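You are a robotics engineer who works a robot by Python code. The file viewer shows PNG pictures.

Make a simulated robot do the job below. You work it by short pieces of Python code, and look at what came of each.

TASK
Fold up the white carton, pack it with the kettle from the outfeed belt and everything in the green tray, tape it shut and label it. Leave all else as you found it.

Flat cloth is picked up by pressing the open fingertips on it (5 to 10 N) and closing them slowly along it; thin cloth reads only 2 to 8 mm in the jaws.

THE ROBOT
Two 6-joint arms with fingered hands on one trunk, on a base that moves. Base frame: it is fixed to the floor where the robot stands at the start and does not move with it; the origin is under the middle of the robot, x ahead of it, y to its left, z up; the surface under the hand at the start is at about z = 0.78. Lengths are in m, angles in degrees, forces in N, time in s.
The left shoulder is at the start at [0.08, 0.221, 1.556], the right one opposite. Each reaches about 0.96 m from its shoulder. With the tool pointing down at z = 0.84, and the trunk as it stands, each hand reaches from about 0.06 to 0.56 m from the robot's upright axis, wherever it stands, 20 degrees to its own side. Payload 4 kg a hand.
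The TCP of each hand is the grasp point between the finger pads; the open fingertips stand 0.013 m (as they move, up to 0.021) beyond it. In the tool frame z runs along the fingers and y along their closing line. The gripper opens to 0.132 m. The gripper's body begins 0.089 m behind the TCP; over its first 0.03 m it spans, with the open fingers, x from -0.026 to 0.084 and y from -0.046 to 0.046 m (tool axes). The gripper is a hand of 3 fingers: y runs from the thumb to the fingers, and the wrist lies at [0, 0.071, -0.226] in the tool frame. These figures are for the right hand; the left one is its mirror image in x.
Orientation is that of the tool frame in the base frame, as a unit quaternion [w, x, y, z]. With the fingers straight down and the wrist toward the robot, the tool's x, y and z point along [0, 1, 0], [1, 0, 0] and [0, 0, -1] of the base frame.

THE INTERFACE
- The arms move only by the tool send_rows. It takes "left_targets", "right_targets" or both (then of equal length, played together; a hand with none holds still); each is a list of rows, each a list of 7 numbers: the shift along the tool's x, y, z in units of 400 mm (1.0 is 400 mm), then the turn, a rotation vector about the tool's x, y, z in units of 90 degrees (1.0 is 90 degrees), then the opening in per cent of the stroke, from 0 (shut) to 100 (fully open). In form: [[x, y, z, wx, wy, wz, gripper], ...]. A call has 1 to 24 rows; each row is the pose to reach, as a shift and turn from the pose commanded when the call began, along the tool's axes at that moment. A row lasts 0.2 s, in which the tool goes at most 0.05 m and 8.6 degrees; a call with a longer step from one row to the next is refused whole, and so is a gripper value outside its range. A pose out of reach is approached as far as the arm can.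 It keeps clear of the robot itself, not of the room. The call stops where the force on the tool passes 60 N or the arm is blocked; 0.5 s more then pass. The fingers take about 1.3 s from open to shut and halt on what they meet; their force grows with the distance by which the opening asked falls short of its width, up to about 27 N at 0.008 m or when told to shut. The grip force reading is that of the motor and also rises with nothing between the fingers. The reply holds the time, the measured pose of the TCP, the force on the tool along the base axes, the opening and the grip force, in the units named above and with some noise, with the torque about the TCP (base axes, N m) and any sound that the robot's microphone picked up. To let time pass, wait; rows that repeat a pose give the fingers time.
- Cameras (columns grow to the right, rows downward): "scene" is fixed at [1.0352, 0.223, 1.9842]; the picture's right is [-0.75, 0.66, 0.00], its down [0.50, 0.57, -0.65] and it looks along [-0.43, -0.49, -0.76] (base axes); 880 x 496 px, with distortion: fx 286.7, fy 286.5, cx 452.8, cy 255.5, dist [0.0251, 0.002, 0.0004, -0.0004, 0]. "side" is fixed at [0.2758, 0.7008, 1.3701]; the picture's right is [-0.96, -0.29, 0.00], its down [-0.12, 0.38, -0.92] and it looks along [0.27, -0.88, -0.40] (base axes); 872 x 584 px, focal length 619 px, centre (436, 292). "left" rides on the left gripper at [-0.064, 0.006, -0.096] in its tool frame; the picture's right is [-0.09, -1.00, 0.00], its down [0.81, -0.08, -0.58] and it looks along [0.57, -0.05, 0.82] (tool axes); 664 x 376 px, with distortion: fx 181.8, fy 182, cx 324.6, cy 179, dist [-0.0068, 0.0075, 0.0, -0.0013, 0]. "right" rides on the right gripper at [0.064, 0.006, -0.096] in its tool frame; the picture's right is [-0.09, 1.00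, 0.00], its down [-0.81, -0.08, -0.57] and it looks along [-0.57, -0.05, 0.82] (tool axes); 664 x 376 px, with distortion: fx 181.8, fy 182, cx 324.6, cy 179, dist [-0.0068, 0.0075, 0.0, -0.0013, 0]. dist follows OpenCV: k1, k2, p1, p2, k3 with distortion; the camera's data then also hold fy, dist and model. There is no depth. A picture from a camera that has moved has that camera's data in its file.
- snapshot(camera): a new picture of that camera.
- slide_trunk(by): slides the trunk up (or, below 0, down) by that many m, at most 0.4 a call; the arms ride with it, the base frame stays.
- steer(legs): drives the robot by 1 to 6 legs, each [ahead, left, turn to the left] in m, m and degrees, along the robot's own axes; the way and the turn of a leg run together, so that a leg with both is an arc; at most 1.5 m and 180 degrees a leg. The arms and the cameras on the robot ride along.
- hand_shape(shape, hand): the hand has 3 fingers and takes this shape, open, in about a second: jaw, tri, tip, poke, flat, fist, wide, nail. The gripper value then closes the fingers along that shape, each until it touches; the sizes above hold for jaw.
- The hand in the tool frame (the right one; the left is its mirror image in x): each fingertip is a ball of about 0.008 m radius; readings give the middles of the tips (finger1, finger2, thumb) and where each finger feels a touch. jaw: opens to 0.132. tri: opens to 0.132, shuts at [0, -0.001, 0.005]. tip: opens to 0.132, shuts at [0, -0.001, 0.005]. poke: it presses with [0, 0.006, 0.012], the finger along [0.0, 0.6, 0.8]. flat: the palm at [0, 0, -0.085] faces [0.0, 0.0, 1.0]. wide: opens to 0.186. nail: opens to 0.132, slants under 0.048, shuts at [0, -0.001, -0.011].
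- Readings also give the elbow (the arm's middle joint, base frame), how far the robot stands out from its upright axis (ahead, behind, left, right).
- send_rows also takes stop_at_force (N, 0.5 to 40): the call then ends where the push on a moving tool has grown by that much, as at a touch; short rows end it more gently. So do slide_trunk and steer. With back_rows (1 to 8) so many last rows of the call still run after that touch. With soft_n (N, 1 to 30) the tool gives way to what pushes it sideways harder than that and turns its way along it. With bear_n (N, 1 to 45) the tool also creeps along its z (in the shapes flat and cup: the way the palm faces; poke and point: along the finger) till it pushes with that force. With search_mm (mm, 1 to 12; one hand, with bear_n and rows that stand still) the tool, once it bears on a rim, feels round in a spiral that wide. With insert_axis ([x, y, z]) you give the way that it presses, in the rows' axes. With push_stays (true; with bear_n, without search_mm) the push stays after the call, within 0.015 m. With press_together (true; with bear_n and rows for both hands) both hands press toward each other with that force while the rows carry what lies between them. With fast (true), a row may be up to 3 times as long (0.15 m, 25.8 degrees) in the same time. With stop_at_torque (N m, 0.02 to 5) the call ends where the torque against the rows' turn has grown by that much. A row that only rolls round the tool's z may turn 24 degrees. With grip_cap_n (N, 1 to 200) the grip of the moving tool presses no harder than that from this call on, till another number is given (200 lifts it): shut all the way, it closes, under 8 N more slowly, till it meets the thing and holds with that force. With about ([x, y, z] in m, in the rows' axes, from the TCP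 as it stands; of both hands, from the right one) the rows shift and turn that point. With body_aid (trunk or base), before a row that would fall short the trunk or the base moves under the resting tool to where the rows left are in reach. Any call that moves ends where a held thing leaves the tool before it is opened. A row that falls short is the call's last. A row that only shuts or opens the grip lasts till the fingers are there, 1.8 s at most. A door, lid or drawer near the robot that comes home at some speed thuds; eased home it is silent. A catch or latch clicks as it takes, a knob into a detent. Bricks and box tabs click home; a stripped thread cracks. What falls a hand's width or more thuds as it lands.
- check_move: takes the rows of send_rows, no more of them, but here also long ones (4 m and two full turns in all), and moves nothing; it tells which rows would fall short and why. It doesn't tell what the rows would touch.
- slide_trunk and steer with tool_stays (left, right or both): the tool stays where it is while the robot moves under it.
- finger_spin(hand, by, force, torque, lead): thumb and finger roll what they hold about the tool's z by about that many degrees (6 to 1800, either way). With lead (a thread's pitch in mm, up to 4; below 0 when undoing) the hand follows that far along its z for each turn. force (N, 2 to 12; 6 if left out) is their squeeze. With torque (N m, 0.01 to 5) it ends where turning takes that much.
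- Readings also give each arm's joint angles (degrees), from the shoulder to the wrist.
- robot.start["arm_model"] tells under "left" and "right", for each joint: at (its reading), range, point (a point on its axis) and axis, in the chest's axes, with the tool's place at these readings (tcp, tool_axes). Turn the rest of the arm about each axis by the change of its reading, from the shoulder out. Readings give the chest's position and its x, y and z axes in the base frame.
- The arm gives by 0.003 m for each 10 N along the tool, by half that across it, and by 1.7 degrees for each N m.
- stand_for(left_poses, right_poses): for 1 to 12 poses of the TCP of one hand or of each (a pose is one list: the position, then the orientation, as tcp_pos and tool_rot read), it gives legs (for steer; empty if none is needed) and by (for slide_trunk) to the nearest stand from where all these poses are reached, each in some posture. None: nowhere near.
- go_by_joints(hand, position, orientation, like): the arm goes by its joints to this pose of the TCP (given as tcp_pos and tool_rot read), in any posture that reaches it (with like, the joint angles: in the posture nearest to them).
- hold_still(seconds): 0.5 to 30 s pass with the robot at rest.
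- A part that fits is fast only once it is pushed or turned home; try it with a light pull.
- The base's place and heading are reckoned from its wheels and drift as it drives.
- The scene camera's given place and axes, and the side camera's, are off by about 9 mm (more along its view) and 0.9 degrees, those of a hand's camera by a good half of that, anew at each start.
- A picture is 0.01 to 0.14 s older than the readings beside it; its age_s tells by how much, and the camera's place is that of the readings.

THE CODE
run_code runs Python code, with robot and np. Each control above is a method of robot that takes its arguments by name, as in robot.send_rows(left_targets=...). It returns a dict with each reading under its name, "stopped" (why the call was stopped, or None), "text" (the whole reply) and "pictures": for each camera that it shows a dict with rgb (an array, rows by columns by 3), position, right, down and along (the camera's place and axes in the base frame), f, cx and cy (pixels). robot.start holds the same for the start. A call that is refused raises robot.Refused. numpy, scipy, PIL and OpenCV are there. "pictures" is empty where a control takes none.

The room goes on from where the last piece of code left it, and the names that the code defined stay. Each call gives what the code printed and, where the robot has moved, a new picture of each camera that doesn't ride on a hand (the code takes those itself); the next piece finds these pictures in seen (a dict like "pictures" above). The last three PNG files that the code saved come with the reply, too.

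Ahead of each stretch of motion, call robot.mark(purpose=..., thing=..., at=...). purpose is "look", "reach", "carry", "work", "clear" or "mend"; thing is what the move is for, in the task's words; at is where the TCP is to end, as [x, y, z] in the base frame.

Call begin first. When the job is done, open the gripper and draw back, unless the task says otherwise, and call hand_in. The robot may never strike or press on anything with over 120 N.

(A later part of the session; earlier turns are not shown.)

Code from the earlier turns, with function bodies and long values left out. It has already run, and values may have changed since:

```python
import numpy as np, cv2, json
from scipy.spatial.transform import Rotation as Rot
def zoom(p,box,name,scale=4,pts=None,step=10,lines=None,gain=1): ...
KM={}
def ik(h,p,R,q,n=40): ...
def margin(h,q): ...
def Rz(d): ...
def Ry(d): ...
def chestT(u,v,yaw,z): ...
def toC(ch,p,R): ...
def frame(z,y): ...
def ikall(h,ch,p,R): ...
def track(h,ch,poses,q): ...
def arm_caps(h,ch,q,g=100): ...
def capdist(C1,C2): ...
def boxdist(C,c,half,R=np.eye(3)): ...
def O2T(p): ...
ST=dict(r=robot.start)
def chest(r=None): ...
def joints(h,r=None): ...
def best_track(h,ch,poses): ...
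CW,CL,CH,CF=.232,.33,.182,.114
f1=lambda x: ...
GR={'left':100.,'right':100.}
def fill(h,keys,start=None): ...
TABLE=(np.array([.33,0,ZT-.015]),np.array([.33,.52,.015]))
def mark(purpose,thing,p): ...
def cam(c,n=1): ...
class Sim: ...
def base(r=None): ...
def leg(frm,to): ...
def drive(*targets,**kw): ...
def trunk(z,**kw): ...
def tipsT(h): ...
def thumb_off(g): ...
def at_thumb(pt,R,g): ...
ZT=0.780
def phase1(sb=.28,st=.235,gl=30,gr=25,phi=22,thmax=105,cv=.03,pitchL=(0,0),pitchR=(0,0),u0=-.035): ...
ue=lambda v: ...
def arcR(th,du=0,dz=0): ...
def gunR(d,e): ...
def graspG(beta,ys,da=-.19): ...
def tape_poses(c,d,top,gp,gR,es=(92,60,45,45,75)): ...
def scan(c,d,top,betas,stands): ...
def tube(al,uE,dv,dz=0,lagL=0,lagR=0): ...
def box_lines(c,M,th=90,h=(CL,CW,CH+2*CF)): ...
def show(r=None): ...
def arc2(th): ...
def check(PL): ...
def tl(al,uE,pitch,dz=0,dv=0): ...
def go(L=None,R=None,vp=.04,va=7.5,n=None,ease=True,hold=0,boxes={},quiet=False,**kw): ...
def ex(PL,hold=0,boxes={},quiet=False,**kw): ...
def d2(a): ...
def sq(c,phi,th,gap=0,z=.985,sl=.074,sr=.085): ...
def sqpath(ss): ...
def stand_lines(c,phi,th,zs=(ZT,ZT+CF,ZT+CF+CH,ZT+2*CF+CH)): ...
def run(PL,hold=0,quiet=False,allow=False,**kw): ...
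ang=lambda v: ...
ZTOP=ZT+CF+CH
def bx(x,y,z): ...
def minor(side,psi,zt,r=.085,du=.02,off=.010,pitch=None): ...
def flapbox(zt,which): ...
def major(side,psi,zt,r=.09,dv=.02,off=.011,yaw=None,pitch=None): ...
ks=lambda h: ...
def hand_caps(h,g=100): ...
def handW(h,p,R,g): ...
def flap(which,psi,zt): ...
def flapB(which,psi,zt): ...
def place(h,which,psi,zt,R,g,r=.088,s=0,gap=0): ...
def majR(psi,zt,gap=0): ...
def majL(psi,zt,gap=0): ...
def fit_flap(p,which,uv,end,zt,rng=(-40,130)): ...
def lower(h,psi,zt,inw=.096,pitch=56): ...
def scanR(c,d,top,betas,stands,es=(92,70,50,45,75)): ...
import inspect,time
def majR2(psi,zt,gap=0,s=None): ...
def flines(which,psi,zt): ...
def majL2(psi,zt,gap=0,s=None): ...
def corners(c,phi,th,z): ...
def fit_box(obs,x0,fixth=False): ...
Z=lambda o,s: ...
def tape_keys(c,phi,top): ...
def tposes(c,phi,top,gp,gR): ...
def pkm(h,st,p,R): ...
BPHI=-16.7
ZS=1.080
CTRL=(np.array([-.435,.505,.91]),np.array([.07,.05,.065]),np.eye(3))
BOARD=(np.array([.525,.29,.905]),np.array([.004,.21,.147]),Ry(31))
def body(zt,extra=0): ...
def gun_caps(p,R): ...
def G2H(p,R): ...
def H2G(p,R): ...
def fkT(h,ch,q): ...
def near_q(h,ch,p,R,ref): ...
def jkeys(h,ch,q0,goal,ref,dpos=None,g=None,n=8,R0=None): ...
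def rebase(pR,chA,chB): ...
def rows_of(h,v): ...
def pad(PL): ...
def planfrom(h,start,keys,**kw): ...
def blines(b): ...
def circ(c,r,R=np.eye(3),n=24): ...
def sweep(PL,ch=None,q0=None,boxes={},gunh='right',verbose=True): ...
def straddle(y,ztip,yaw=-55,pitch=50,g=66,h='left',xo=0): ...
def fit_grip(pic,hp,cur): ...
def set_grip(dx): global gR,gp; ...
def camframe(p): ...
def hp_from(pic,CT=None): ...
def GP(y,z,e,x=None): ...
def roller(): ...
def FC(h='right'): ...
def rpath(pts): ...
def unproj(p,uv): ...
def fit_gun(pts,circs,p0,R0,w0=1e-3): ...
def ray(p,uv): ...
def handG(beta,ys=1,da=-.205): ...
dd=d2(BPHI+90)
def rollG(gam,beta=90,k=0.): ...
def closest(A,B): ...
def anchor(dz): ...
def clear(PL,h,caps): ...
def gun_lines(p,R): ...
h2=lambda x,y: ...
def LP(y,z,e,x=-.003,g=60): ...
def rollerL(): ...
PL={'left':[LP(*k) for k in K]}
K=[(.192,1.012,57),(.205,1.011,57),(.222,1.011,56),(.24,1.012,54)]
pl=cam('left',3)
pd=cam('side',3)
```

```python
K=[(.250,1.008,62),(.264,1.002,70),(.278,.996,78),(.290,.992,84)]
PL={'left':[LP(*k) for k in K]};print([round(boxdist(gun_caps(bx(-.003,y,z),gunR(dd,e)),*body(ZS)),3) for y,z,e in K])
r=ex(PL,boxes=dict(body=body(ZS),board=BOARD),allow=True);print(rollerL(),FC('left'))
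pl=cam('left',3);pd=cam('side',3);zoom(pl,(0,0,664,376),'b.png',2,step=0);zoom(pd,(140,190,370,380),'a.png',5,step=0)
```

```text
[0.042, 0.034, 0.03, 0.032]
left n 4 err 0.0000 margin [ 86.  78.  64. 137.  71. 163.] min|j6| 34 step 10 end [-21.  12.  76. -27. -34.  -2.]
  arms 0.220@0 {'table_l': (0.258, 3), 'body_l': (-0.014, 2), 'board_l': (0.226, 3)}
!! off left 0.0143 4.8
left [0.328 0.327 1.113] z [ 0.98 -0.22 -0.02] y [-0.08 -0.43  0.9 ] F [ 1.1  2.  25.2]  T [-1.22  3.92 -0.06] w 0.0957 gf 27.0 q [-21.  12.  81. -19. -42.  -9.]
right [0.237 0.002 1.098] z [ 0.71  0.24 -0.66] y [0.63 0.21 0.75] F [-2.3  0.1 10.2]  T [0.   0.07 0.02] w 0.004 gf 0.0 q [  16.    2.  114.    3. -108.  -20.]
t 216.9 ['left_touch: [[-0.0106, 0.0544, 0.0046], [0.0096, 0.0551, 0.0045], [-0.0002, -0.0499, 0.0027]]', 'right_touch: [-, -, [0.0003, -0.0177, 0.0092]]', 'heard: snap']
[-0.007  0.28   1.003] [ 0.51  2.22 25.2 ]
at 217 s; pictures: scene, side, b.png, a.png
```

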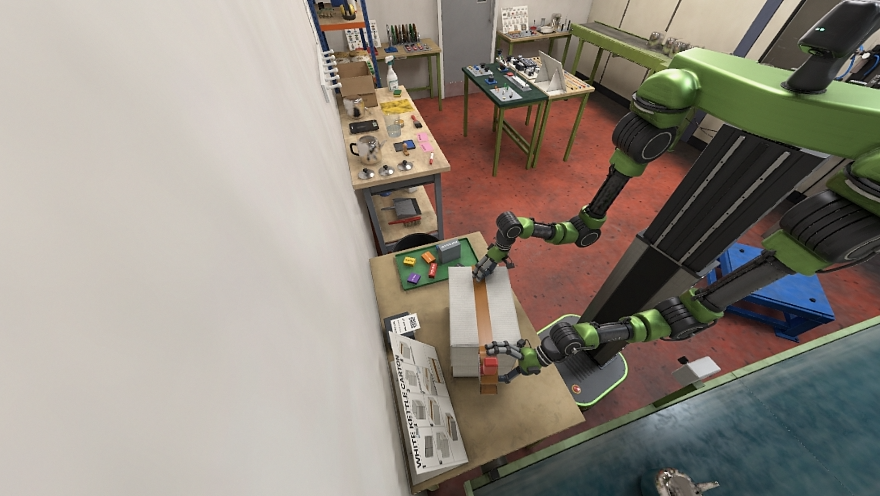

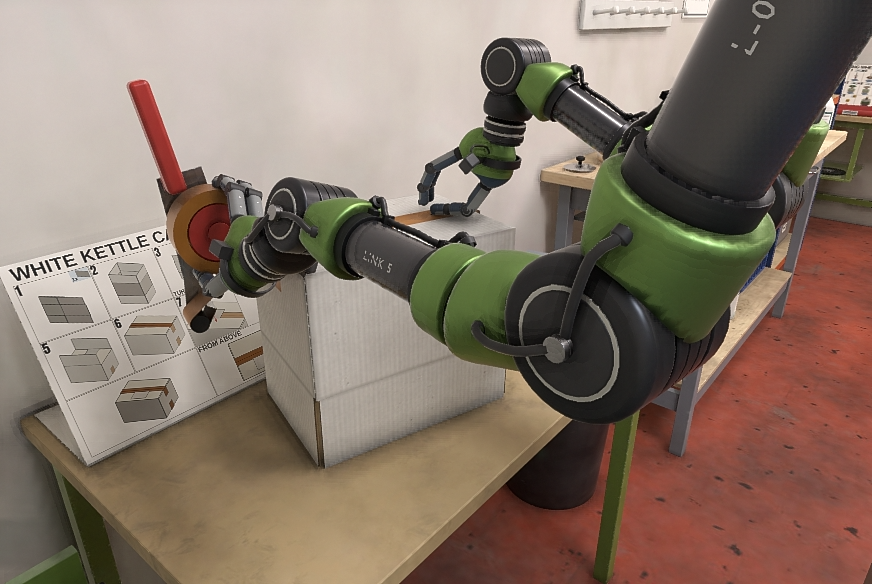

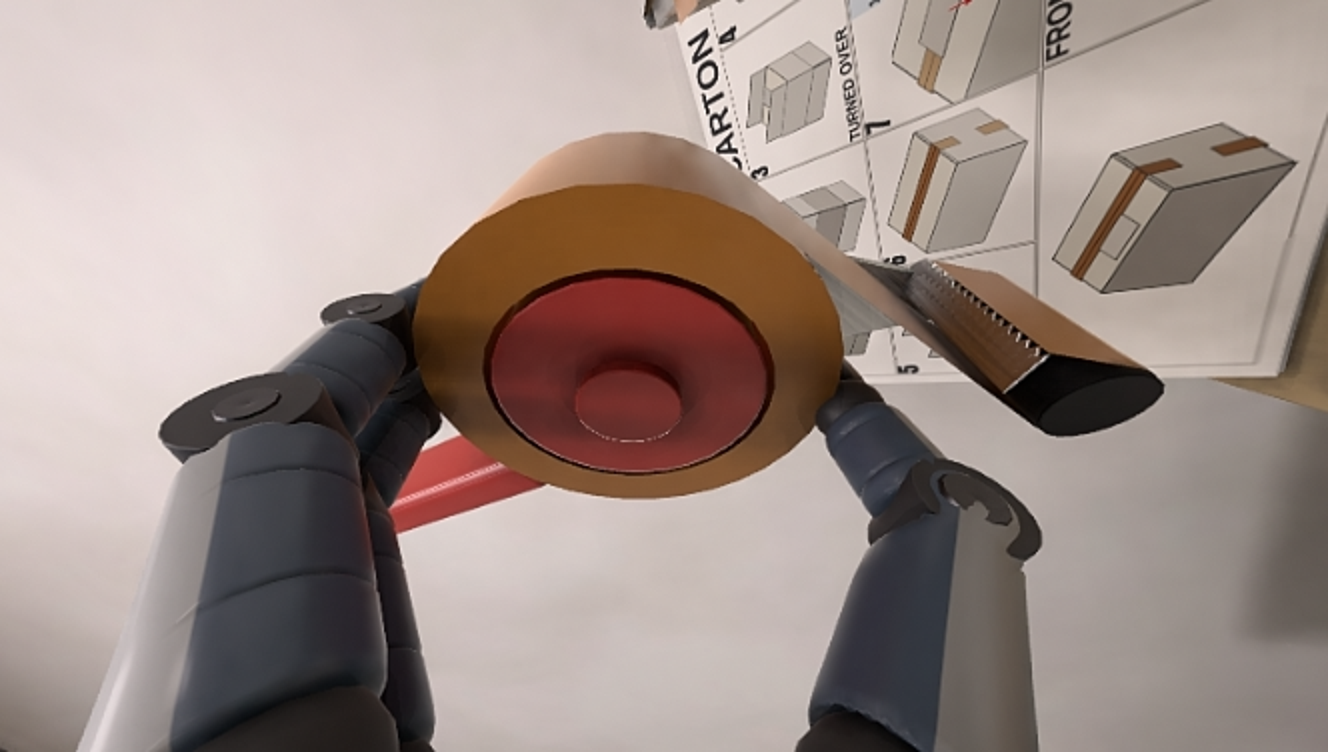

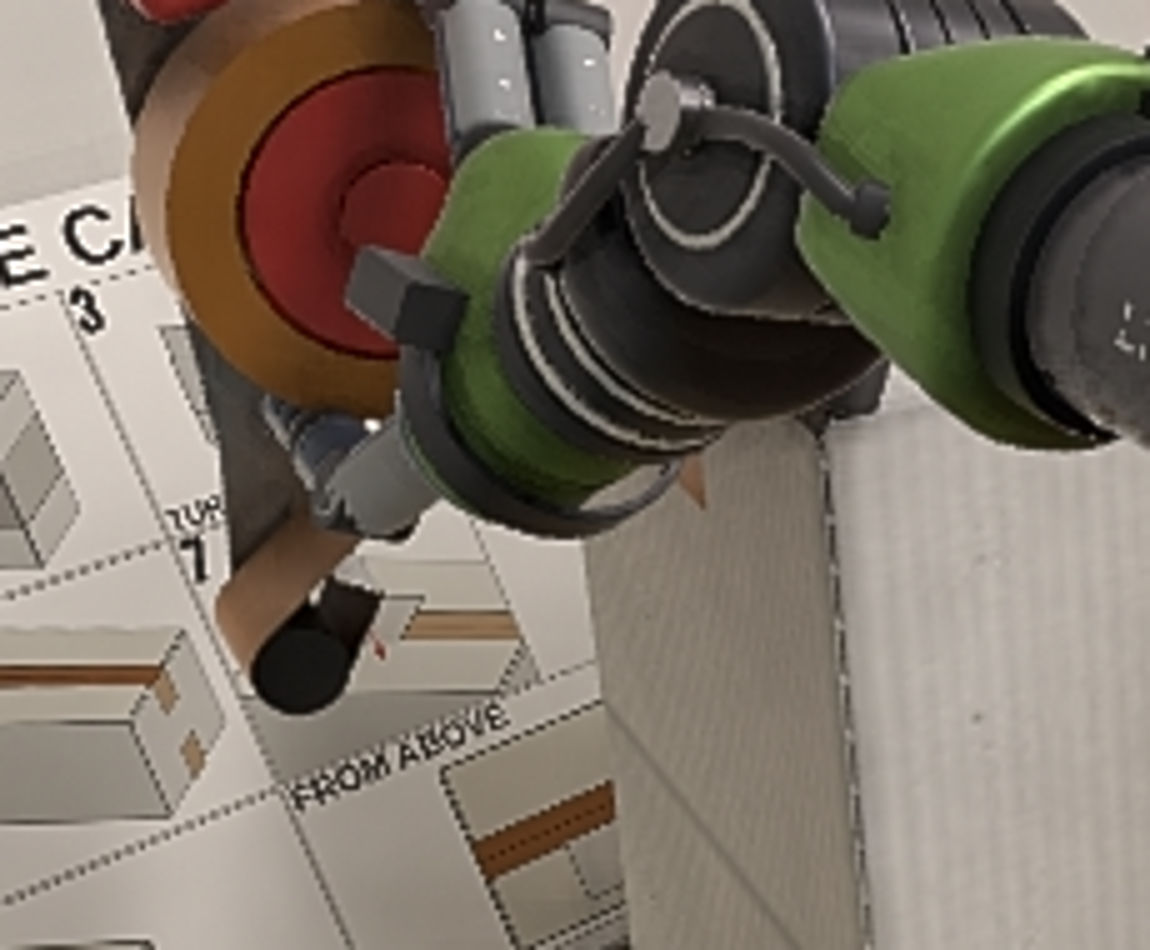

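```python
def dry(PL,ch=None,q0=None,boxes={},verbose=True):
    ch=ch or chest();q0=q0 or {h:joints(h) for h in KM};Q={};n=len(next(iter(PL.values())));ok=True
    for h in KM:
        if h in PL:
            q,E=track(h,ch,[(p,R) for p,R,g in PL[h]],q0[h]);Q[h]=q;m=np.array([margin(h,x) for x in q]);st=np.degrees(np.abs(np.diff(np.vstack([q0[h],q]),axis=0))).max()
            ok&=E.max()<1.5e-3
            if verbose: print(h,'n',n,'err %.4f'%E.max(),'margin',m.min(0).round(0),'min|j6| %.0f'%np.degrees(np.abs(q[:,4]).min()),'step %.0f'%st,'end',np.degrees(q[-1]).round(0))
        else: Q[h]=np.tile(q0[h],(n,1))
    dd_=[];db={}
    for i in range(n):
        Cc={h:arm_caps(h,ch,Q[h][i],PL[h][i][2] if h in PL else GR[h]) for h in KM};dd_.append(capdist(Cc['left'],Cc['right']))
        for k,b in dict(table=TABLE,**boxes).items():
            for h in PL: db.setdefault(k+'_'+h[0],[]).append(boxdist(Cc[h],*b))
    if verbose: print('  arms %.3f@%d'%(min(dd_),np.argmin(dd_)),{k:(round(min(x),3),int(np.argmin(x))) for k,x in db.items()})
    ST['ok']=ok;ST['clr']=dict(arms=np.array(dd_),**{k:np.array(x) for k,x in db.items()});ST['Q']=Q
    return {h:Q[h][-1] for h in KM}
def ex(PL,hold=0,boxes={},quiet=False,lim=.005,touch=(),skip=0,**kw):
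    dry(PL,boxes=boxes,verbose=not quiet)
    bad={k:round(v[skip:].min(),4) for k,v in ST['clr'].items() if k not in touch and v[skip:].min()<lim}
    if bad or not ST['ok']: raise RuntimeError('not run: clearance %s ok %s'%(bad,ST['ok']))
    t=check(PL)
    if not t.startswith('every row is in reach'): raise RuntimeError(t)
    return run(PL,hold,quiet,**kw)
BC=np.array([.2645,.0955,0]);CL=.336
mark('mend','tape gun',LP(.30,1.05,62)[0])
r=ex({'left':[LP(.288,1.012,78),LP(.294,1.035,70),LP(.30,1.055,62)]},boxes=dict(body=body(ZS)),skip=1);print(FC('left'))
ps=cam('scene',3);pd=cam('side',3);pl=cam('left',2);LN=stand_lines(BC,BPHI,90,(ZT,ZTOP))
zoom(ps,(430,250,560,410),'a.png',6,step=0,lines=LN);zoom(pd,(200,190,540,480),'b.png',3,step=0,lines=LN)
```

```text
left n 3 err 0.0001 margin [ 88.  79.  60. 149.  64. 155.] min|j6| 39 step 13 end [-12.  15.  86.   7. -51. -17.]
  arms 0.238@0 {'table_l': (0.279, 0), 'body_l': (0.002, 0)}
left [0.342 0.386 1.172] z [ 0.98 -0.19  0.02] y [-0.04 -0.11  0.99] F [-1.1  0.6 -4. ]  T [-0.04  0.06  0.01] w 0.0957 gf 27.6 q [-12.  14.  89.   7. -51. -17.]
right [0.238 0.002 1.097] z [ 0.71  0.24 -0.66] y [0.63 0.21 0.75] F [ 0.6 -0.6  9.9]  T [-0.02  0.03  0.01] w 0.0042 gf 0.1 q [  16.    2.  114.    3. -108.  -20.]
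t 218.2 ['left_touch: [[-0.0112, 0.0544, 0.0045], [0.0102, 0.0546, 0.0037], [0.0004, -0.0502, 0.0022]]', 'right_touch: [-, -, [0.0001, -0.0166, 0.0089]]']
[-1.25  0.27 -4.  ]
at 218 s; pictures: scene, side, a.png, b.png
```

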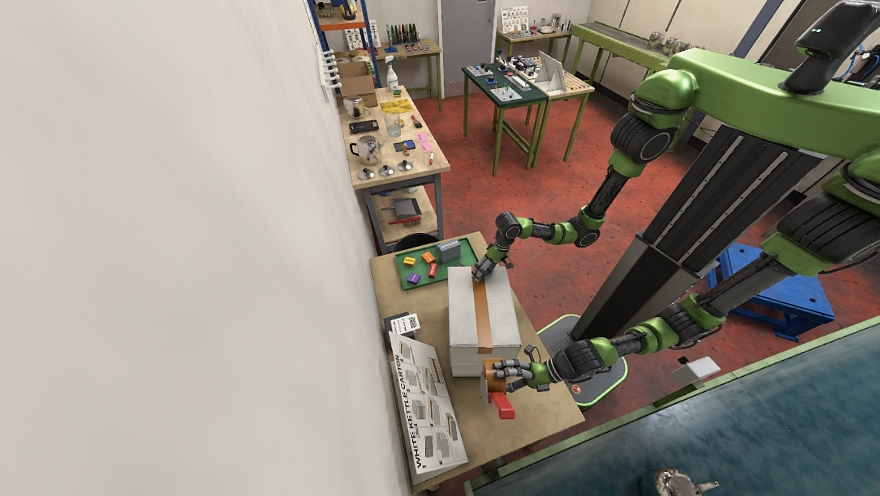

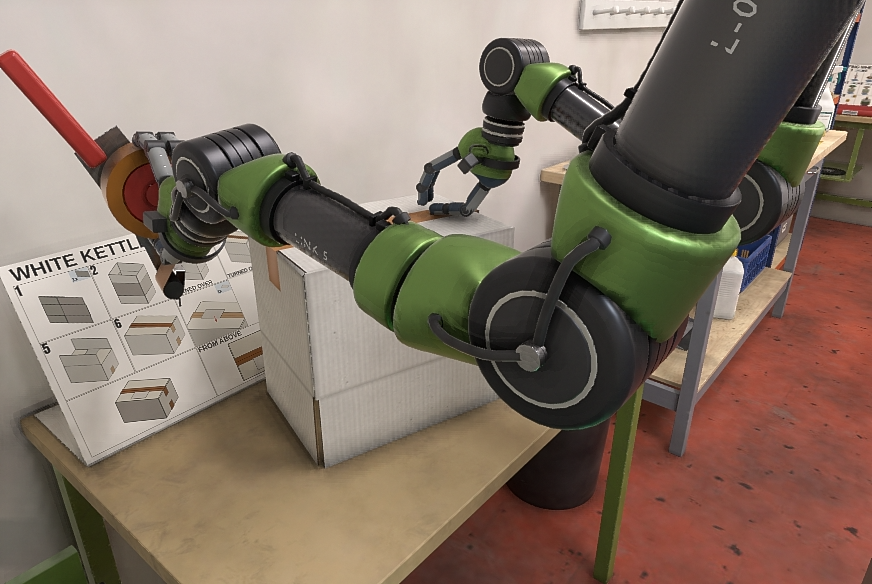

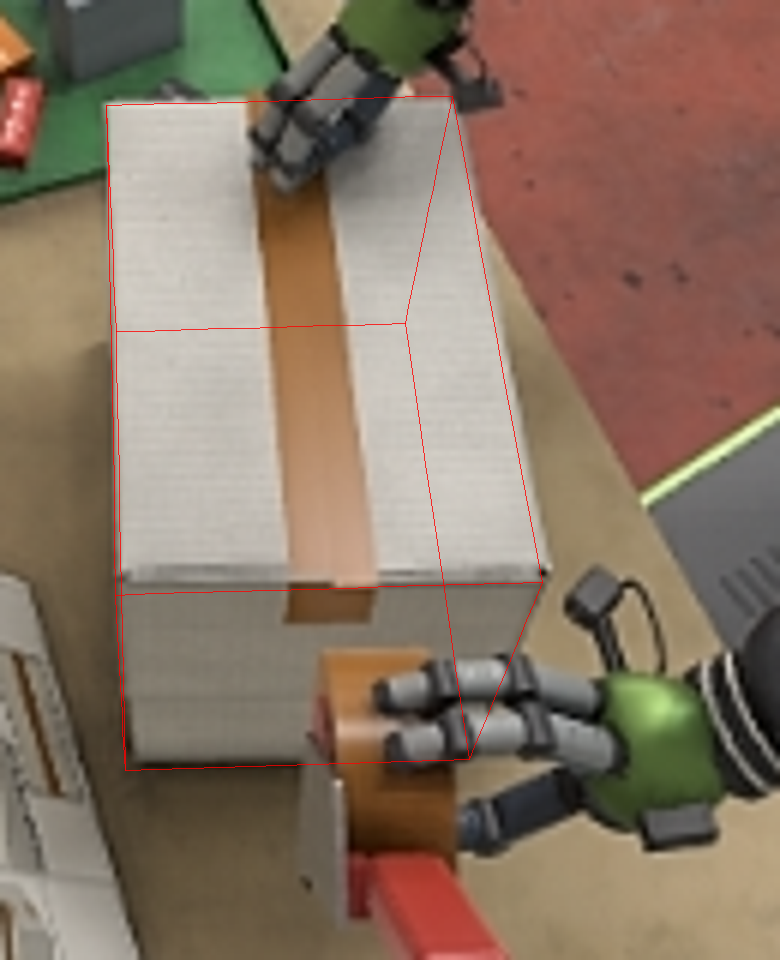

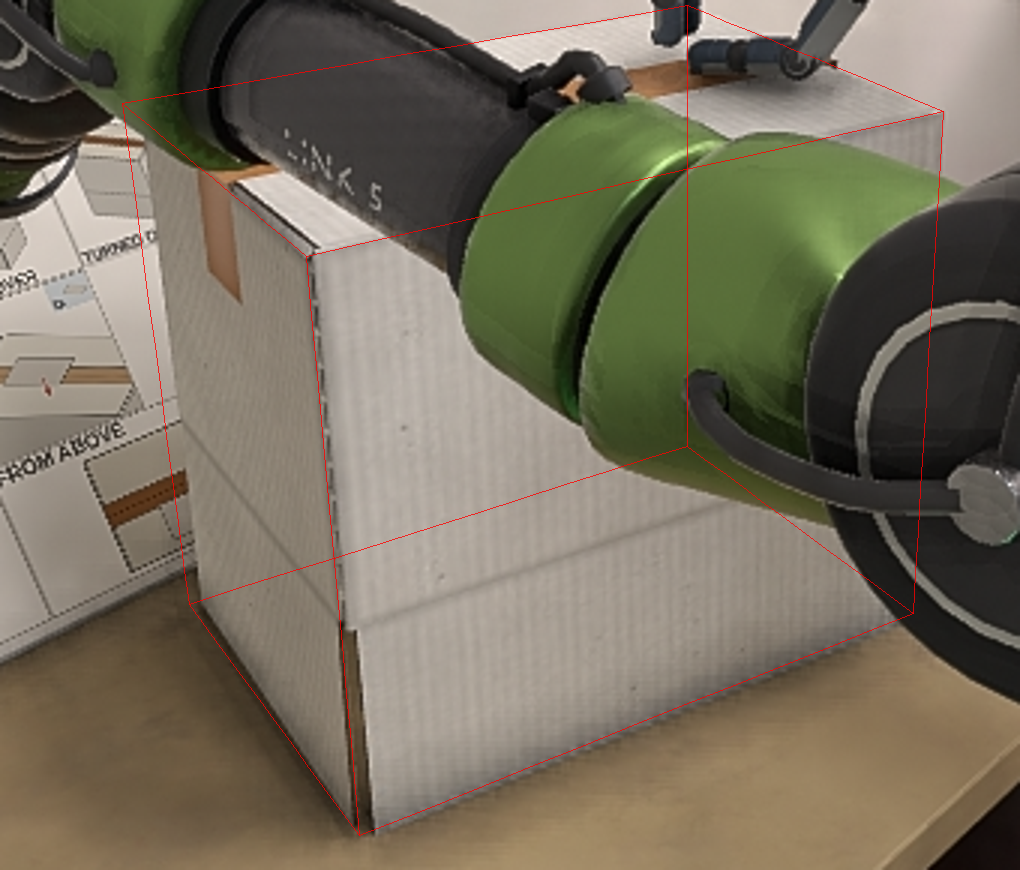

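```python
BC=np.array([.262,.0935,0]);CL=.332;BPHI=-16.7;dd=d2(BPHI+90)
def flipP(h,c,phi,ang,gap=0):
    "hand on the short wall; ang: direction of the fingers about the long axis, 0=up, +90=away from the robot"
    d=d2(phi+90);s=1 if h=='left' else -1;a=np.radians(ang);y=np.array([0,0,np.cos(a)])+d2(phi)*np.sin(a)
    return np.array(c)+s*d*(CL/2+.014+gap),frame(-s*d,y)
def flipscan(st,c0,phi0,c1,phi1,a0,sg):
    ch=chestT(*st);out=[]
    for h in ('left','right'):
        P=[flipP(h,c0,phi0,a0,.04),flipP(h,c0,phi0,a0)]
        for t in np.linspace(0,1,19):
            c=np.array(c0)+(np.array(c1)-c0)*min(1,t*2);c[2]=c0[2]+(1.05-c0[2])*min(1,t*4) if t<.6 else 1.05+(c1[2]-1.05)*(t-.6)/.4
            P.append(flipP(h,c,phi0+(phi1-phi0)*min(1,t*2),a0+sg*180*t))
        P.append(flipP(h,c1,phi1,a0+sg*180,.04))
        m,Q=best_track(h,ch,P);out.append(m)
    return out
c0=np.array([*BC[:2],.985]);c1=np.array([.21,.07,.875])
t0=time.time()
for st in [(-.25,.15,-10,1.35),(-.25,.15,-10,1.45),(-.25,.1,0,1.4),(-.2,.15,-12,1.4),(-.3,.15,-10,1.35)]:
    print(st,[(a0,sg,[f1(x) for x in flipscan(st,c0,BPHI,c1,-3,a0,sg)]) for a0,sg in [(-150,1),(-120,1),(-90,1),(-60,1),(-30,1),(60,1),(90,1),(120,1)]])
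print(time.time()-t0)
```

```text
(-0.25, 0.15, -10, 1.35) [(-150, 1, [-4.3, -3.7]), (-120, 1, [-10.6, -8.2]), (-90, 1, [-17.4, -15.0]), (-60, 1, [-20.6, -23.0]), (-30, 1, [-18.5, -25.6]), (60, 1, [-99.0, -99.0]), (90, 1, [-99.0, -99.0]), (120, 1, [-99.0, -99.0])]
(-0.25, 0.15, -10, 1.45) [(-150, 1, [-99.0, -1.7]), (-120, 1, [-2.3, -4.8]), (-90, 1, [-8.0, -8.4]), (-60, 1, [-14.2, -13.3]), (-30, 1, [-19.9, -19.8]), (60, 1, [-99.0, -99.0]), (90, 1, [-99.0, -99.0]), (120, 1, [-99.0, -99.0])]
(-0.25, 0.1, 0, 1.4) [(-150, 1, [-99.0, -1.8]), (-120, 1, [-4.9, -6.0]), (-90, 1, [-10.9, -12.4]), (-60, 1, [-18.1, -20.5]), (-30, 1, [-22.1, -24.8]), (60, 1, [-99.0, -99.0]), (90, 1, [-99.0, -99.0]), (120, 1, [-99.0, -99.0])]
(-0.2, 0.15, -12, 1.4) [(-150, 1, [-2.8, -2.2]), (-120, 1, [-7.8, -7.0]), (-90, 1, [-14.6, -12.3]), (-60, 1, [-22.1, -21.2]), (-30, 1, [-23.3, -27.8]), (60, 1, [-99.0, -99.0]), (90, 1, [-99.0, -99.0]), (120, 1, [-99.0, -99.0])]
(-0.3, 0.15, -10, 1.35) [(-150, 1, [-2.8, -1.2]), (-120, 1, [-8.0, -5.6]), (-90, 1, [-13.9, -11.2]), (-60, 1, [-18.7, -18.2]), (-30, 1, [-18.3, -23.2]), (60, 1, [-99.0, -99.0]), (90, 1, [-99.0, -99.0]), (120, 1, [-99.0, -99.0])]
13.104881048202515
at 218 s; pictures: none, as the robot has not moved
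```

```python
for st in [(-.25,.15,-10,1.35),(-.25,.15,-10,1.45),(-.3,.15,-10,1.3),(-.3,.15,-10,1.4),(-.3,.15,-10,1.5),(-.34,.17,-8,1.35),(-.2,.15,-12,1.45)]:
    print(st,[(a0,sg,[f1(x) for x in flipscan(st,c0,BPHI,c1,-5,a0,sg)]) for a0,sg in [(-200,1),(-190,1),(-180,1),(-170,1),(10,-1),(0,-1),(-10,-1),(-20,-1)]])
ch=chestT(-.3,.15,-10,1.4)
for a in range(-220,41,20):
    print(a,[np.degrees(q).round(0).tolist() for q in ikall('left',ch,*flipP('left',(.22,.08,1.02),-8,a))])
```

```text
(-0.25, 0.15, -10, 1.35) [(-200, 1, [-99.0, -99.0]), (-190, 1, [-99.0, 0.4]), (-180, 1, [-99.0, 3.1]), (-170, 1, [-99.0, -0.6]), (10, -1, [-99.0, -99.0]), (0, -1, [-99.0, -99.0]), (-10, -1, [-99.0, -12.1]), (-20, -1, [-11.9, -14.7])]
(-0.25, 0.15, -10, 1.45) [(-200, 1, [-99.0, -99.0]), (-190, 1, [-99.0, -99.0]), (-180, 1, [-99.0, -99.0]), (-170, 1, [-99.0, 0.8]), (10, -1, [-6.0, -6.2]), (0, -1, [-7.0, -9.5]), (-10, -1, [-10.0, -11.3]), (-20, -1, [-11.0, -13.1])]
(-0.3, 0.15, -10, 1.3) [(-200, 1, [-99.0, 0.8]), (-190, 1, [-99.0, 6.7]), (-180, 1, [-99.0, 1.7]), (-170, 1, [-99.0, -1.2]), (10, -1, [-99.0, -99.0]), (0, -1, [-99.0, -99.0]), (-10, -1, [-99.0, -10.4]), (-20, -1, [-9.3, -11.6])]
(-0.3, 0.15, -10, 1.4) [(-200, 1, [-99.0, -99.0]), (-190, 1, [-99.0, -99.0]), (-180, 1, [-99.0, 1.3]), (-170, 1, [-99.0, 8.3]), (10, -1, [-5.2, -6.1]), (0, -1, [-7.4, -7.2]), (-10, -1, [-8.3, -10.8]), (-20, -1, [-11.9, -12.9])]
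(-0.3, 0.15, -10, 1.5) [(-200, 1, [-99.0, -99.0]), (-190, 1, [-99.0, -99.0]), (-180, 1, [-99.0, -99.0]), (-170, 1, [-99.0, -99.0]), (10, -1, [-99.0, -9.1]), (0, -1, [-99.0, -8.6]), (-10, -1, [-99.0, -9.6]), (-20, -1, [-99.0, -12.9])]
(-0.34, 0.17, -8, 1.35) [(-200, 1, [-99.0, -99.0]), (-190, 1, [-99.0, -99.0]), (-180, 1, [-99.0, 5.4]), (-170, 1, [-99.0, 8.5]), (10, -1, [-3.7, -99.0]), (0, -1, [-3.6, -8.1]), (-10, -1, [-8.2, -8.8]), (-20, -1, [-10.3, -13.0])]
(-0.2, 0.15, -12, 1.45) [(-200, 1, [-99.0, -99.0]), (-190, 1, [-99.0, -99.0]), (-180, 1, [-99.0, -99.0]), (-170, 1, [-99.0, -99.0]), (10, -1, [-99.0, -8.2]), (0, -1, [-9.3, -10.0]), (-10, -1, [-10.1, -12.8]), (-20, -1, [-13.4, -14.6])]
-220 []
-200 []
-180 []
-160 [[27.0, 14.0, 67.0, -54.0, 102.0, -67.0], [27.0, 14.0, 67.0, 126.0, -102.0, 113.0]]
-140 [[28.0, 10.0, 74.0, -60.0, 91.0, -49.0], [28.0, 10.0, 74.0, 120.0, -91.0, 131.0]]
-120 [[29.0, 7.0, 81.0, 109.0, -82.0, 151.0], [29.0, 7.0, 81.0, -71.0, 82.0, -29.0]]
-100 [[29.0, 6.0, 87.0, -84.0, 77.0, -7.0]]
-80 [[29.0, 5.0, 91.0, 82.0, -79.0, -164.0], [29.0, 5.0, 91.0, -98.0, 79.0, 16.0]]
-60 [[29.0, 7.0, 93.0, 70.0, -85.0, -144.0], [29.0, 7.0, 93.0, -110.0, 85.0, 36.0]]
-40 [[28.0, 9.0, 93.0, 61.0, -94.0, -125.0], [28.0, 9.0, 93.0, -119.0, 94.0, 55.0]]
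-20 [[27.0, 12.0, 91.0, 55.0, -105.0, -109.0], [27.0, 12.0, 91.0, -125.0, 105.0, 71.0]]
0 []
20 []
40 []
at 218 s; pictures: none, as the robot has not moved
```

```python
def flipH(h,c,phi,ang,tau,g=62,gap=0):
    "tips on the short wall; tau: slant about the closing line (+: tool points along +e, e = ang+90 direction)"
    d=d2(phi+90);s=1 if h=='left' else -1;a=np.radians(ang);Zv=np.array([0,0,1.]);n=s*d
    y=Zv*np.cos(a)+d2(phi)*np.sin(a);e=-Zv*np.sin(a)+d2(phi)*np.cos(a);t=np.radians(tau)
    R=frame(-n*np.cos(t)+e*np.sin(t),y);w=.0085+.066*g/100
    TP=[(np.array([x,sg*w,.005]),.008) for x,sg in[(.012,1),(-.012,1),(0,-1)]]+[(np.array([x,sg*(w+.002),.008]),.0058) for x,sg in[(.012,1),(-.012,1),(0,-1)]]
    for i in range(3):
        dep=np.array([-(R@p)@n+r for p,r in TP]);df=dep[[0,1,3,4]].max();dt=dep[[2,5]].max()
        ax=np.cross(y,n);R=Rot.from_rotvec(ax*(df-dt)/(2*w)).as_matrix()@R
    dep=np.array([-(R@p)@n+r for p,r in TP]);m=R@np.array([0,0,.005]);m=m-n*(m@n)
    return np.array(c)+n*(CL/2+dep.max()+gap)-m,R,g
def flip_path(c0,phi0,c1,phi1,a0,taus,n=24,zmid=1.05):
    out=[]
    for t in np.linspace(0,1,n+1):
        sm=lambda x:np.clip(x,0,1)**2*(3-2*np.clip(x,0,1))
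        c=np.array(c0)+(np.array(c1)-c0)*sm(t*1.6);c[2]=np.interp(t,[0,.08,.25,.55,.85,1],[c0[2],c0[2]+.03,zmid,zmid-.02,c1[2]+.06,c1[2]])
        out.append((c,phi0+(phi1-phi0)*sm(t*1.6),a0+180*t,np.interp(t,np.linspace(0,1,len(taus)),taus)))
    return out
c0=np.array([*BC[:2],.97]);c1=np.array([.21,.075,.89])
def fs(st,a0,taus):
    ch=chestT(*st);o=[]
    for h in KM:
        P=[flipH(h,*k)[:2] for k in flip_path(c0,BPHI,c1,-3,a0,taus,18)];best=(-99,None)
        for q in ikall(h,ch,*P[0]):
            if q[4]>0: continue
            Q,E=track(h,ch,P,q);M=np.array([margin(h,x) for x in Q]);m=min(M.min(),np.degrees(np.abs(Q[:,4])).min()) if E.max()<1e-3 else -E.max()*100
            if m>best[0]:best=(round(m,1),int(M.min(0).argmin()),int(M.min(1).argmin()))
        o.append(best)
    return o
for st in [(-.3,.15,-10,1.45),(-.3,.15,-10,1.57),(-.36,.15,-5,1.5),(-.24,.15,-10,1.55)]:
    for a0,taus in [(-90,(-35,0,25,45,55)),(-110,(-35,-5,20,35,45)),(-130,(-35,-20,5,30,40))]:
        print(st,a0,fs(st,a0,taus))
```

```text
(-0.3, 0.15, -10, 1.45) -90 [(np.float64(-57.8), 2, 1), (-99, None)]
(-0.3, 0.15, -10, 1.45) -110 [(np.float64(-50.9), 5, 3), (np.float64(-55.0), 2, 2)]
(-0.3, 0.15, -10, 1.45) -130 [(np.float64(-48.2), 5, 4), (np.float64(-48.7), 2, 3)]
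(-0.3, 0.15, -10, 1.57) -90 [(np.float64(-54.6), 5, 3), (-99, None)]
(-0.3, 0.15, -10, 1.57) -110 [(-99, None), (-99, None)]
(-0.3, 0.15, -10, 1.57) -130 [(-99, None), (-99, None)]
(-0.36, 0.15, -5, 1.5) -90 [(-99, None), (-99, None)]
(-0.36, 0.15, -5, 1.5) -110 [(np.float64(-55.4), 2, 4), (np.float64(-54.3), 2, 2)]
(-0.36, 0.15, -5, 1.5) -130 [(-99, None), (np.float64(-52.0), 2, 4)]
(-0.24, 0.15, -10, 1.55) -90 [(np.float64(-58.8), 2, 2), (np.float64(-58.9), 2, 1)]
(-0.24, 0.15, -10, 1.55) -110 [(np.float64(-50.2), 5, 4), (np.float64(-54.0), 2, 3)]
(-0.24, 0.15, -10, 1.55) -130 [(np.float64(-47.6), 2, 5), (np.float64(-50.0), 2, 5)]
at 218 s; pictures: none, as the robot has not moved
```

```python
def fmap(st,c,phi,h,branch=-1):
    ch=chestT(*st);print(st,h,c,phi);angs=list(range(-120,121,20));print('     '+' '.join('%4d'%a for a in angs))
    for tau in (-60,-45,-30,-15,0,15,30,45,60):
        row=[]
        for a in angs:
            p,R,g=flipH(h,c,phi,a,tau);b=-9
            for s0 in [(20,10,80,60,-80,-140),(20,10,80,0,-80,-60),(20,10,80,-40,-80,30),(20,10,80,60,-80,-60)]:
                s0=np.array(s0,float)*(np.array([-1,1,1,1,1,1]) if False else 1)
                if h=='right': s0[3]*=-1;s0[5]*=-1
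                q,e=ik(h,*toC(ch,p,R),np.radians(s0))
                if e<1e-3 and q[4]*branch>0: b=max(b,margin(h,q).min())
            row.append(b)
        print('%4d '%tau+' '.join('%4d'%x if x>-9 else '   .' for x in row))
fmap((-.3,.15,-10,1.55),c0,BPHI,'left')
fmap((-.3,.15,-10,1.4),c0,BPHI,'left')
fmap((-.3,.15,-10,1.5),c1,-3,'left')
fmap((-.3,.15,-10,1.5),c1,-3,'right')
```

```text
(-0.3, 0.15, -10, 1.55) left [0.262 0.093 0.97 ] -16.7
     -120 -100  -80  -60  -40  -20    0   20   40   60   80  100  120
 -60   52   26   10    3    .    .    .    .    .    .    .    .    .
 -45   48   30   13    5    .    .    .    .    .    .    .    .    .
 -30   36   37   18    .    .    .    .    .    .    .    .    .    .
 -15    .    .    .    .    .    .    .    .    .    .    .    .    .
   0    .    .    .    .    .    .    .    .    .    .    .    .    .
  15    .    .    .    .    .    .    .    .    .    .    .    .    .
  30    .    .    .    .    .    .   36   26   15   10    .    .    .
  45    .    .    .    .    .   31   44   31   16    3    .    .    .
  60    .    .    .    .    .   44   56   40   21    4    .    .    .
(-0.3, 0.15, -10, 1.4) left [0.262 0.093 0.97 ] -16.7
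     -120 -100  -80  -60  -40  -20    0   20   40   60   80  100  120
 -60   25    7    .    .    .    .    .    .    .    .    .    .    .
 -45   27    7    .    .    4    .    .    .    .    .    .    .    .
 -30   28    8    .    4   12    .    .    .    .    .    .    .    .
 -15   30   10    .    8   18   12    .    .    .    .    .    .    .
   0    .    .    .   11   23   15    7    0    .    .    .    .    .
  15    .    .    .   11   29   21   11    0    .    .    .    .    .
  30    .    .    .   11   36   30   18    5    .    .    .    .    .
  45    .    .    .   11   43   41   28   12    .    .    .    .    .
  60    .    .    .   13   47   55   40   19    .    .    .    .    .
(-0.3, 0.15, -10, 1.5) left [0.21  0.075 0.89 ] -3
     -120 -100  -80  -60  -40  -20    0   20   40   60   80  100  120
 -60   50   15    .    .    0    .    .    .    .    .    .    .    .
 -45   55   24    1    .    3    .    .    .    .    .    .    .    .
 -30    .    .    .    .    7    .    .    .    .    .    .    .    .
 -15    .    .    .    .   10   22    .    .    .    .    .    .    .
   0    .    .    .    .   11   31   29   23    .    .    .    .    .
  15    .    .    .    .    7   35   34   23   13    4    .    .    .
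  30    .    .    .    .    2   38   44   31   17    4    .    .    .
  45    .    .    .    .    .   39   55   42   24    7    .    .    .
  60    .    .    .    .    .   37   48   48   31   10    .    .    .
(-0.3, 0.15, -10, 1.5) right [0.21  0.075 0.89 ] -3
     -120 -100  -80  -60  -40  -20    0   20   40   60   80  100  120
 -60   55   24    6    .    .    .    .    .    .    .    .    .    .
 -45   52   30   10    .    .    .    .    .    .    .    .    .    .
 -30   40   36   15    0    .    .    .    .    .    .    .    .    .
 -15    .   14   24   10    .    .    .    .    .    .    .    .    .
   0    .    .    .    .    .    .    .    .    .    .    .    .    .
  15    .    .    .    .    .    .   24   20    .    .    .    .    .
  30    .    .    .    .    .   28   40   29   16    6    .    .    .
  45    .    .    .    .    .   35   50   36   20    6    .    .    .
  60    .    .    .    .    .   40   59   47   26    7    .    .    .
at 218 s; pictures: none, as the robot has not moved
```

```python
def fmap2(st,c,phi,h):
    ch=chestT(*st);print(st,h,c,phi);angs=list(range(-200,81,20));print('     '+' '.join('%4d'%a for a in angs))
    for tau in (-45,-30,-15,0,15,30,45):
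        row=[]
        for a in angs:
            p,R,g=flipH(h,c,phi,a,tau);b=-9
            for s0 in [(25,10,80,-60,90,-60),(25,10,80,-90,80,0),(25,10,80,-120,90,60),(25,30,40,-90,80,0),(20,10,80,-150,90,110)]:
                s0=np.array(s0,float)
                if h=='right': s0[3]*=-1;s0[5]*=-1
                q,e=ik(h,*toC(ch,p,R),np.radians(s0))
                if e<1e-3 and q[4]>0: b=max(b,min(margin(h,q).min(),np.degrees(q[4])));break
            row.append(b)
        print('%4d '%tau+' '.join('%4d'%x if x>-9 else '   .' for x in row))
for st in [(-.27,.15,-12,1.35),(-.27,.15,-12,1.45)]:
    fmap2(st,c0,BPHI,'left');fmap2(st,c0,BPHI,'right');fmap2(st,c1,-3,'left');fmap2(st,c1,-3,'right')
```

```text
(-0.27, 0.15, -12, 1.35) left [0.262 0.093 0.97 ] -16.7
     -200 -180 -160 -140 -120 -100  -80  -60  -40  -20    0   20   40   60   80
 -45   10   27   39   40   38   28   16    7    .    .    .    .    .    .    .
 -30    .   15   27   34   34   29   20   11    3    .    .    .    .    .    .
 -15    .    2   15   25   30   29   25   17    9    0    .    .    .    .    .
   0    .    .    2   15   24   29   29   24   16    6    .    .    .    .    .
  15    .    .    .    .   14   24   29   29   23   14    3    .    .    .    .
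  30    .    .    .    .    .   16   29   34   32   24   11    .    .    .    .
  45    .    .    .    .    .    .   29   41   43   35   21    4    .    .    .
(-0.27, 0.15, -12, 1.35) right [0.262 0.093 0.97 ] -16.7
     -200 -180 -160 -140 -120 -100  -80  -60  -40  -20    0   20   40   60   80
 -45   28    .    .    .    .    .    .    .    .    .    .    .    .    .    .
 -30   18   35   42    .    .    .    .    .    .    .    .    .    .    .    .
 -15    8   22   36   46   43   41   41    .    .    .    .    .    .    .    .
   0    .    9   23   35   45   50   47   41    .    .    .    .    .    .    .
  15    .    .    9   22   35   45   51   50   42    .    .    .    .    .    .
  30    .    .    .    7   23   38   51   55   45   37    .    .    .    .    .
  45    .    .    .    .    2   30   50   49   43   33    .    .    .    .    .
(-0.27, 0.15, -12, 1.35) left [0.21  0.075 0.89 ] -3
     -200 -180 -160 -140 -120 -100  -80  -60  -40  -20    0   20   40   60   80
 -45    8   27   43   33   27   27   28   16    5    .    .    .    .    .    .
 -30    0   16   30   41   39   37   32   22   11    2    .    .    .    .    .
 -15    .    5   18   30   37   39   36   28   18    9    .    .    .    .    .
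   0    .    .    7   19   30   36   38   35   27   17    6    .    .    .    .
  15    .    .    .    6   19   30   37   39   35   26   15    2    .    .    .
  30    .    .    .    .    5   21   35   43   44   38   26   11    .    .    .
  45    .    .    .    .    .    .   31   47   48   43   34   22    2    .    .
(-0.27, 0.15, -12, 1.35) right [0.21  0.075 0.89 ] -3
     -200 -180 -160 -140 -120 -100  -80  -60  -40  -20    0   20   40   60   80
 -45    3   23   39    .    .    .    .    .    .    .    .    .    .    .    .
 -30    .   11   25   35    .   36    .    .    .    .    .    .    .    .    .
 -15    .    .   13   24   32   34   31   25    .    .    .    .    .    .    .
   0    .    .    .   12   24   31   34   31   24    .    .    .    .    .    .
  15    .    .    .    .    8   23   32   34   31    .    .    .    .    .    .
  30    .    .    .    .    .    .   28   37   39   33    .    .    .    .    .
  45    .    .    .    .    .    .    .   40   48   45    .    .    .    .    .
(-0.27, 0.15, -12, 1.45) left [0.262 0.093 0.97 ] -16.7
     -200 -180 -160 -140 -120 -100  -80  -60  -40  -20    0   20   40   60   80
 -45    .   16   33   42   43   36   27   18   13    .    .    .    .    .    .
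 -30    .    3   19   30   35   34   28   21   16    .    .    .    .    .    .
 -15    .    .    4   18   27   31   30   25   20   14    .    .    .    .    .
   0    .    .    .    .   16   26   31   30   25   17    9    2    .    .    .
  15    .    .    .    .    .    .   25   32   30   23   14    3    .    .    .
  30    .    .    .    .    .    .    .   32   36   31   21    8    .    .    .
  45    .    .    .    .    .    .    .   21   43   41   31   16    0    .    .
(-0.27, 0.15, -12, 1.45) right [0.262 0.093 0.97 ] -16.7
     -200 -180 -160 -140 -120 -100  -80  -60  -40  -20    0   20   40   60   80
 -45   13   37    .    .    .    .    .    .    .    .    .    .    .    .    .
 -30    5   24   41    .    .    .    .    .    .    .    .    .    .    .    .
 -15    .   10   26   39   48   51   47    .    .    .    .    .    .    .    .
   0    .    .   10   25   38   47   50   47    .    .    .    .    .    .    .
  15    .    .    .    3   22   37   47   51   48    .    .    .    .    .    .
  30    .    .    .    .    .    .   41   54   56   49    .    .    .    .    .
  45    .    .    .    .    .    .   10   54   45   45   32    .    .    .    .
(-0.27, 0.15, -12, 1.45) left [0.21  0.075 0.89 ] -3
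     -200 -180 -160 -140 -120 -100  -80  -60  -40  -20    0   20   40   60   80
 -45    .   15   36   46   45   43   30   23   19   14    .    .    .    .    .
 -30    .    4   22   36   45   46   41   32   23   16   14    .    .    .    .
 -15    .    .    8   23   34   40   41   36   29   21   13    8    .    .    .
   0    .    .    .    7   22   33   39   40   36   28   18    8    .    .    .
  15    .    .    .    .    .   10   33   40   41   35   26   14    2    .    .
  30    .    .    .    .    .    .    .   38   46   44   36   23    8    .    .
  45    .    .    .    .    .    .    .   10   52   50   41   26   16    .    .
(-0.27, 0.15, -12, 1.45) right [0.21  0.075 0.89 ] -3
     -200 -180 -160 -140 -120 -100  -80  -60  -40  -20    0   20   40   60   80
 -45    .    9   31    .    .    .    .    .    .    .    .    .    .    .    .
 -30    .    .   16   31   39   41    .    .    .    .    .    .    .    .    .
 -15    .    .    .   16   28   35   37   34    .    .    .    .    .    .    .
   0    .    .    .    .    .   13   35   37   34    .    .    .    .    .    .
  15    .    .    .    .    .    .    .   22   38    .    .    .    .    .    .
  30    .    .    .    .    .    .    .    .   38   40    .    .    .    .    .
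  45    .    .    .    .    .    .    .    .   35   50    .    .    .    .    .
at 218 s; pictures: none, as the robot has not moved
```

```python
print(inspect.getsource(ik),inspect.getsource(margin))
ch=chestT(-.27,.15,-12,1.45)
for h in KM:
  for a in (-140,-100,-60,-20,0,20):
    p,R,g=flipH(h,c1,-3,a,15);print(h,a,p.round(3),R[:,2].round(2),R[:,1].round(2),round(np.linalg.det(R),2),[np.degrees(q).round(0).tolist() for q in ikall(h,ch,p,R)])
```

```text
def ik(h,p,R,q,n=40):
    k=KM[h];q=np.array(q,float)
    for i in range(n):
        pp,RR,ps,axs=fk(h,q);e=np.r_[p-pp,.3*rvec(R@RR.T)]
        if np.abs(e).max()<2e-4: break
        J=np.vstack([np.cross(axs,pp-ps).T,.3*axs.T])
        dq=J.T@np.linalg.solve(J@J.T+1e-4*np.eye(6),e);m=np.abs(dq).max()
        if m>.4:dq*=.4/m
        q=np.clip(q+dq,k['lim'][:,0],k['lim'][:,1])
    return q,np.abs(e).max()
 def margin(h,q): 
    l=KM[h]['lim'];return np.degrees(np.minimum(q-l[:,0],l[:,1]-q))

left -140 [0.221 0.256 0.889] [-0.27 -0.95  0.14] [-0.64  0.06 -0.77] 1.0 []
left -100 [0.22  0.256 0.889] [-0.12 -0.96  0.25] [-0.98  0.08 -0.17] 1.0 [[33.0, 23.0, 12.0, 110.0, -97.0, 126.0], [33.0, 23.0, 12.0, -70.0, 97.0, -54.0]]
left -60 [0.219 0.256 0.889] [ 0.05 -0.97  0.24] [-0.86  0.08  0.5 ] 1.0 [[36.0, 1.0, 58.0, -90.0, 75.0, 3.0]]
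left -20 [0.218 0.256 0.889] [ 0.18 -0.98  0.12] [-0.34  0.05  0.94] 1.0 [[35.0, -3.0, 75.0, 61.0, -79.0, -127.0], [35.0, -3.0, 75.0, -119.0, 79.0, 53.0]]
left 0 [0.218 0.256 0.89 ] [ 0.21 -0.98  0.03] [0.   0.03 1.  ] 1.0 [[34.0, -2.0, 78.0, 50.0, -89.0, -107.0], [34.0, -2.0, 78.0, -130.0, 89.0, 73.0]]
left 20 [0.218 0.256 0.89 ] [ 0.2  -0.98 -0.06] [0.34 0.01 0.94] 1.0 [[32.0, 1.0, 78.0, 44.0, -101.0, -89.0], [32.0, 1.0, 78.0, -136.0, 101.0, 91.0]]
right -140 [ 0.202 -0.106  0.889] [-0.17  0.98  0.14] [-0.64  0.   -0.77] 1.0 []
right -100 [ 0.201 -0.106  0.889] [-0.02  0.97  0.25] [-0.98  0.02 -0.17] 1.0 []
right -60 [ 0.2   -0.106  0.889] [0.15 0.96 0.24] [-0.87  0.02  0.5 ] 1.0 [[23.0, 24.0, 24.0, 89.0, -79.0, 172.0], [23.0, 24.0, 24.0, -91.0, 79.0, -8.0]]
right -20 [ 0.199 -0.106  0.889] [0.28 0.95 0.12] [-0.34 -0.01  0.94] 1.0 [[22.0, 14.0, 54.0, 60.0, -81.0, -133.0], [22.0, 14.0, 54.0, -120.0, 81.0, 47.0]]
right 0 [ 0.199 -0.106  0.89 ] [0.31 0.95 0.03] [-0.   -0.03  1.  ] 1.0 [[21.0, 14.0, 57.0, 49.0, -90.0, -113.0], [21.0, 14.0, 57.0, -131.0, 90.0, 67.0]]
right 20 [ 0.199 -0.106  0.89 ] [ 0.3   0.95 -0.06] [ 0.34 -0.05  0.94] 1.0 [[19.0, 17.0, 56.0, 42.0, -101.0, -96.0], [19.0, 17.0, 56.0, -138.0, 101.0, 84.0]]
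at 218 s; pictures: none, as the robot has not moved
```

```python
I3=np.eye(3)
OB=dict(gray=(np.array([.22,-.385,.835]),np.array([.065,.04,.06]),I3),tray=(np.array([.305,-.3675,.80]),np.array([.205,.1225,.03]),I3),roll=(np.array([.229,.449,.81]),np.array([.056,.056,.032]),I3),handle=(np.array([.113,.40,.81]),np.array([.066,.02,.018]),I3),label=(np.array([.57,-.03,.82]),np.array([.085,.06,.04]),I3),board=BOARD,ctrl=CTRL)
HB=.105
sm=lambda x:np.clip(x,0,1)**2*(3-2*np.clip(x,0,1))
def flip_path(c0,phi0,c1,phi1,a0,taus,n=25):
    out=[];w=np.ones(n);w[[0,-1]]=.4;w[[1,-2]]=.8;T=np.r_[0,np.cumsum(w)/w.sum()]
    for t in T:
        c=np.array(c0)+(np.array(c1)-c0)*sm(t*1.4);c[2]=np.interp(t,[0,.1,.25,.5,.75,.9,1],[c0[2]+.03,1.025,1.03,1.0,.962,.94,c1[2]+.022])
        out.append((c,phi0+(phi1-phi0)*sm(t*1.4),a0+180*t,np.interp(t,np.linspace(0,1,len(taus)),taus),180*t))
    return out
def cbox(c,phi,th):
    R=Rz(phi)@Ry(th);return (np.array(c)+R@np.array([0,0,HB-.15]),np.array([CW/2,CL/2,.15]),R)
def corners8(b): return np.array([b[0]+b[2]@(b[1]*s) for s in np.array(np.meshgrid([-1,1],[-1,1],[-1,1])).reshape(3,-1).T])
def fsim(st,c0,c1,phi1,a0,taus,verbose=False):
    ch=chestT(*st);FP=flip_path(c0,BPHI,c1,phi1,a0,taus);FP=[(c0,BPHI,a0,taus[0],0)]+FP+[(c1,phi1,a0+180,taus[-1],180)];o={}
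    for h in KM:
        P=[flipH(h,*k[:4]) for k in FP];q,e=ik(h,*toC(ch,*P[0][:2]),np.radians([25,15,70,-55,90,-65]))
        Q,E=track(h,ch,[p[:2] for p in P],q);M=np.array([margin(h,x) for x in Q])
        Cs=[arm_caps(h,ch,x,62) for x in Q];cl={k:min(boxdist(c,*b) for c in Cs[::2]+Cs[-1:]) for k,b in dict(OB,table=TABLE).items()};k=min(cl,key=cl.get)
        cc=min(boxdist(c[:4]+c[-5:],*cbox(f[0],f[1],f[4])) for c,f in zip(Cs,FP))
        o[h]=(round(max(E.max(),e),3),M.min(0).round(0).tolist(),k,round(cl[k],3),'carton',round(cc,3))
        if verbose: print(h,np.degrees(Q[::4]).round(0).tolist(),np.degrees(Q[-1]).round(0))
    return o,FP
c0=np.array([*BC[:2],ZS-HB]);c1=np.array([.215,.07,ZT+HB])
for st in [(-.27,.15,-12,1.33),(-.27,.15,-12,1.40),(-.31,.15,-10,1.33),(-.31,.15,-10,1.38)]:
    for a0,taus in [(-168,(-38,-20,0,20,33)),(-175,(-40,-20,0,15,28))]:
        o,FP=fsim(st,c0,c1,-3,a0,taus);print(st,a0,o)
print('low',[round(corners8(cbox(f[0],f[1],f[4]))[:,2].min()-ZT,3) for f in FP])
print('board',min(boxdist([(p,p,0) for p in corners8(cbox(f[0],f[1],f[4]))],*BOARD) for f in FP))
```

```text
(-0.27, 0.15, -12, 1.33) -168 {'left': (np.float64(0.0), [72.0, 52.0, 31.0, 32.0, 17.0, 57.0], 'roll', 0.016, 'carton', 0.048), 'right': (np.float64(0.0), [84.0, 51.0, 27.0, 32.0, 11.0, 62.0], 'tray', 0.024, 'carton', 0.048)}
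(-0.27, 0.15, -12, 1.33) -175 {'left': (np.float64(0.0), [72.0, 54.0, 35.0, 35.0, 18.0, 67.0], 'roll', 0.004, 'carton', 0.052), 'right': (np.float64(0.0), [84.0, 51.0, 29.0, 35.0, 13.0, 66.0], 'tray', 0.013, 'carton', 0.052)}
(-0.27, 0.15, -12, 1.4) -168 {'left': (np.float64(0.0), [72.0, 52.0, 42.0, 31.0, 24.0, 66.0], 'roll', 0.016, 'carton', 0.048), 'right': (np.float64(0.0), [84.0, 52.0, 38.0, 31.0, 19.0, 67.0], 'tray', 0.024, 'carton', 0.048)}
(-0.27, 0.15, -12, 1.4) -175 {'left': (np.float64(0.0), [72.0, 54.0, 47.0, 35.0, 23.0, 72.0], 'roll', 0.004, 'carton', 0.052), 'right': (np.float64(0.0), [84.0, 52.0, 39.0, 34.0, 21.0, 57.0], 'tray', 0.013, 'carton', 0.052)}
(-0.31, 0.15, -10, 1.33) -168 {'left': (np.float64(0.0), [78.0, 59.0, 37.0, 32.0, 19.0, 54.0], 'roll', 0.016, 'carton', 0.048), 'right': (np.float64(0.0), [84.0, 56.0, 32.0, 32.0, 13.0, 61.0], 'tray', 0.024, 'carton', 0.048)}
(-0.31, 0.15, -10, 1.33) -175 {'left': (np.float64(0.0), [78.0, 60.0, 41.0, 35.0, 21.0, 65.0], 'roll', 0.004, 'carton', 0.052), 'right': (np.float64(0.0), [84.0, 55.0, 33.0, 35.0, 15.0, 65.0], 'tray', 0.013, 'carton', 0.052)}
(-0.31, 0.15, -10, 1.38) -168 {'left': (np.float64(0.0), [78.0, 59.0, 45.0, 31.0, 24.0, 61.0], 'roll', 0.016, 'carton', 0.048), 'right': (np.float64(0.0), [84.0, 56.0, 39.0, 31.0, 19.0, 67.0], 'tray', 0.024, 'carton', 0.048)}
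(-0.31, 0.15, -10, 1.38) -175 {'left': (np.float64(0.0), [78.0, 61.0, 49.0, 34.0, 26.0, 71.0], 'roll', 0.004, 'carton', 0.052), 'right': (np.float64(0.0), [84.0, 56.0, 40.0, 34.0, 21.0, 58.0], 'tray', 0.013, 'carton', 0.052)}
low [np.float64(0.0), np.float64(0.03), np.float64(0.027), np.float64(0.024), np.float64(0.023), np.float64(0.021), np.float64(0.021), np.float64(0.025), np.float64(0.031), np.float64(0.037), np.float64(0.046), np.float64(0.059), np.float64(0.075), np.float64(0.094), np.float64(0.094), np.float64(0.076), np.float64(0.06), np.float64(0.046), np.float64(0.036), np.float64(0.028), np.float64(0.023), np.float64(0.021), np.float64(0.022), np.float64(0.024), np.float64(0.022), np.float64(0.022), np.float64(0.022), np.float64(0.0)]
board 0.025073748653383864
at 218 s; pictures: none, as the robot has not moved
```

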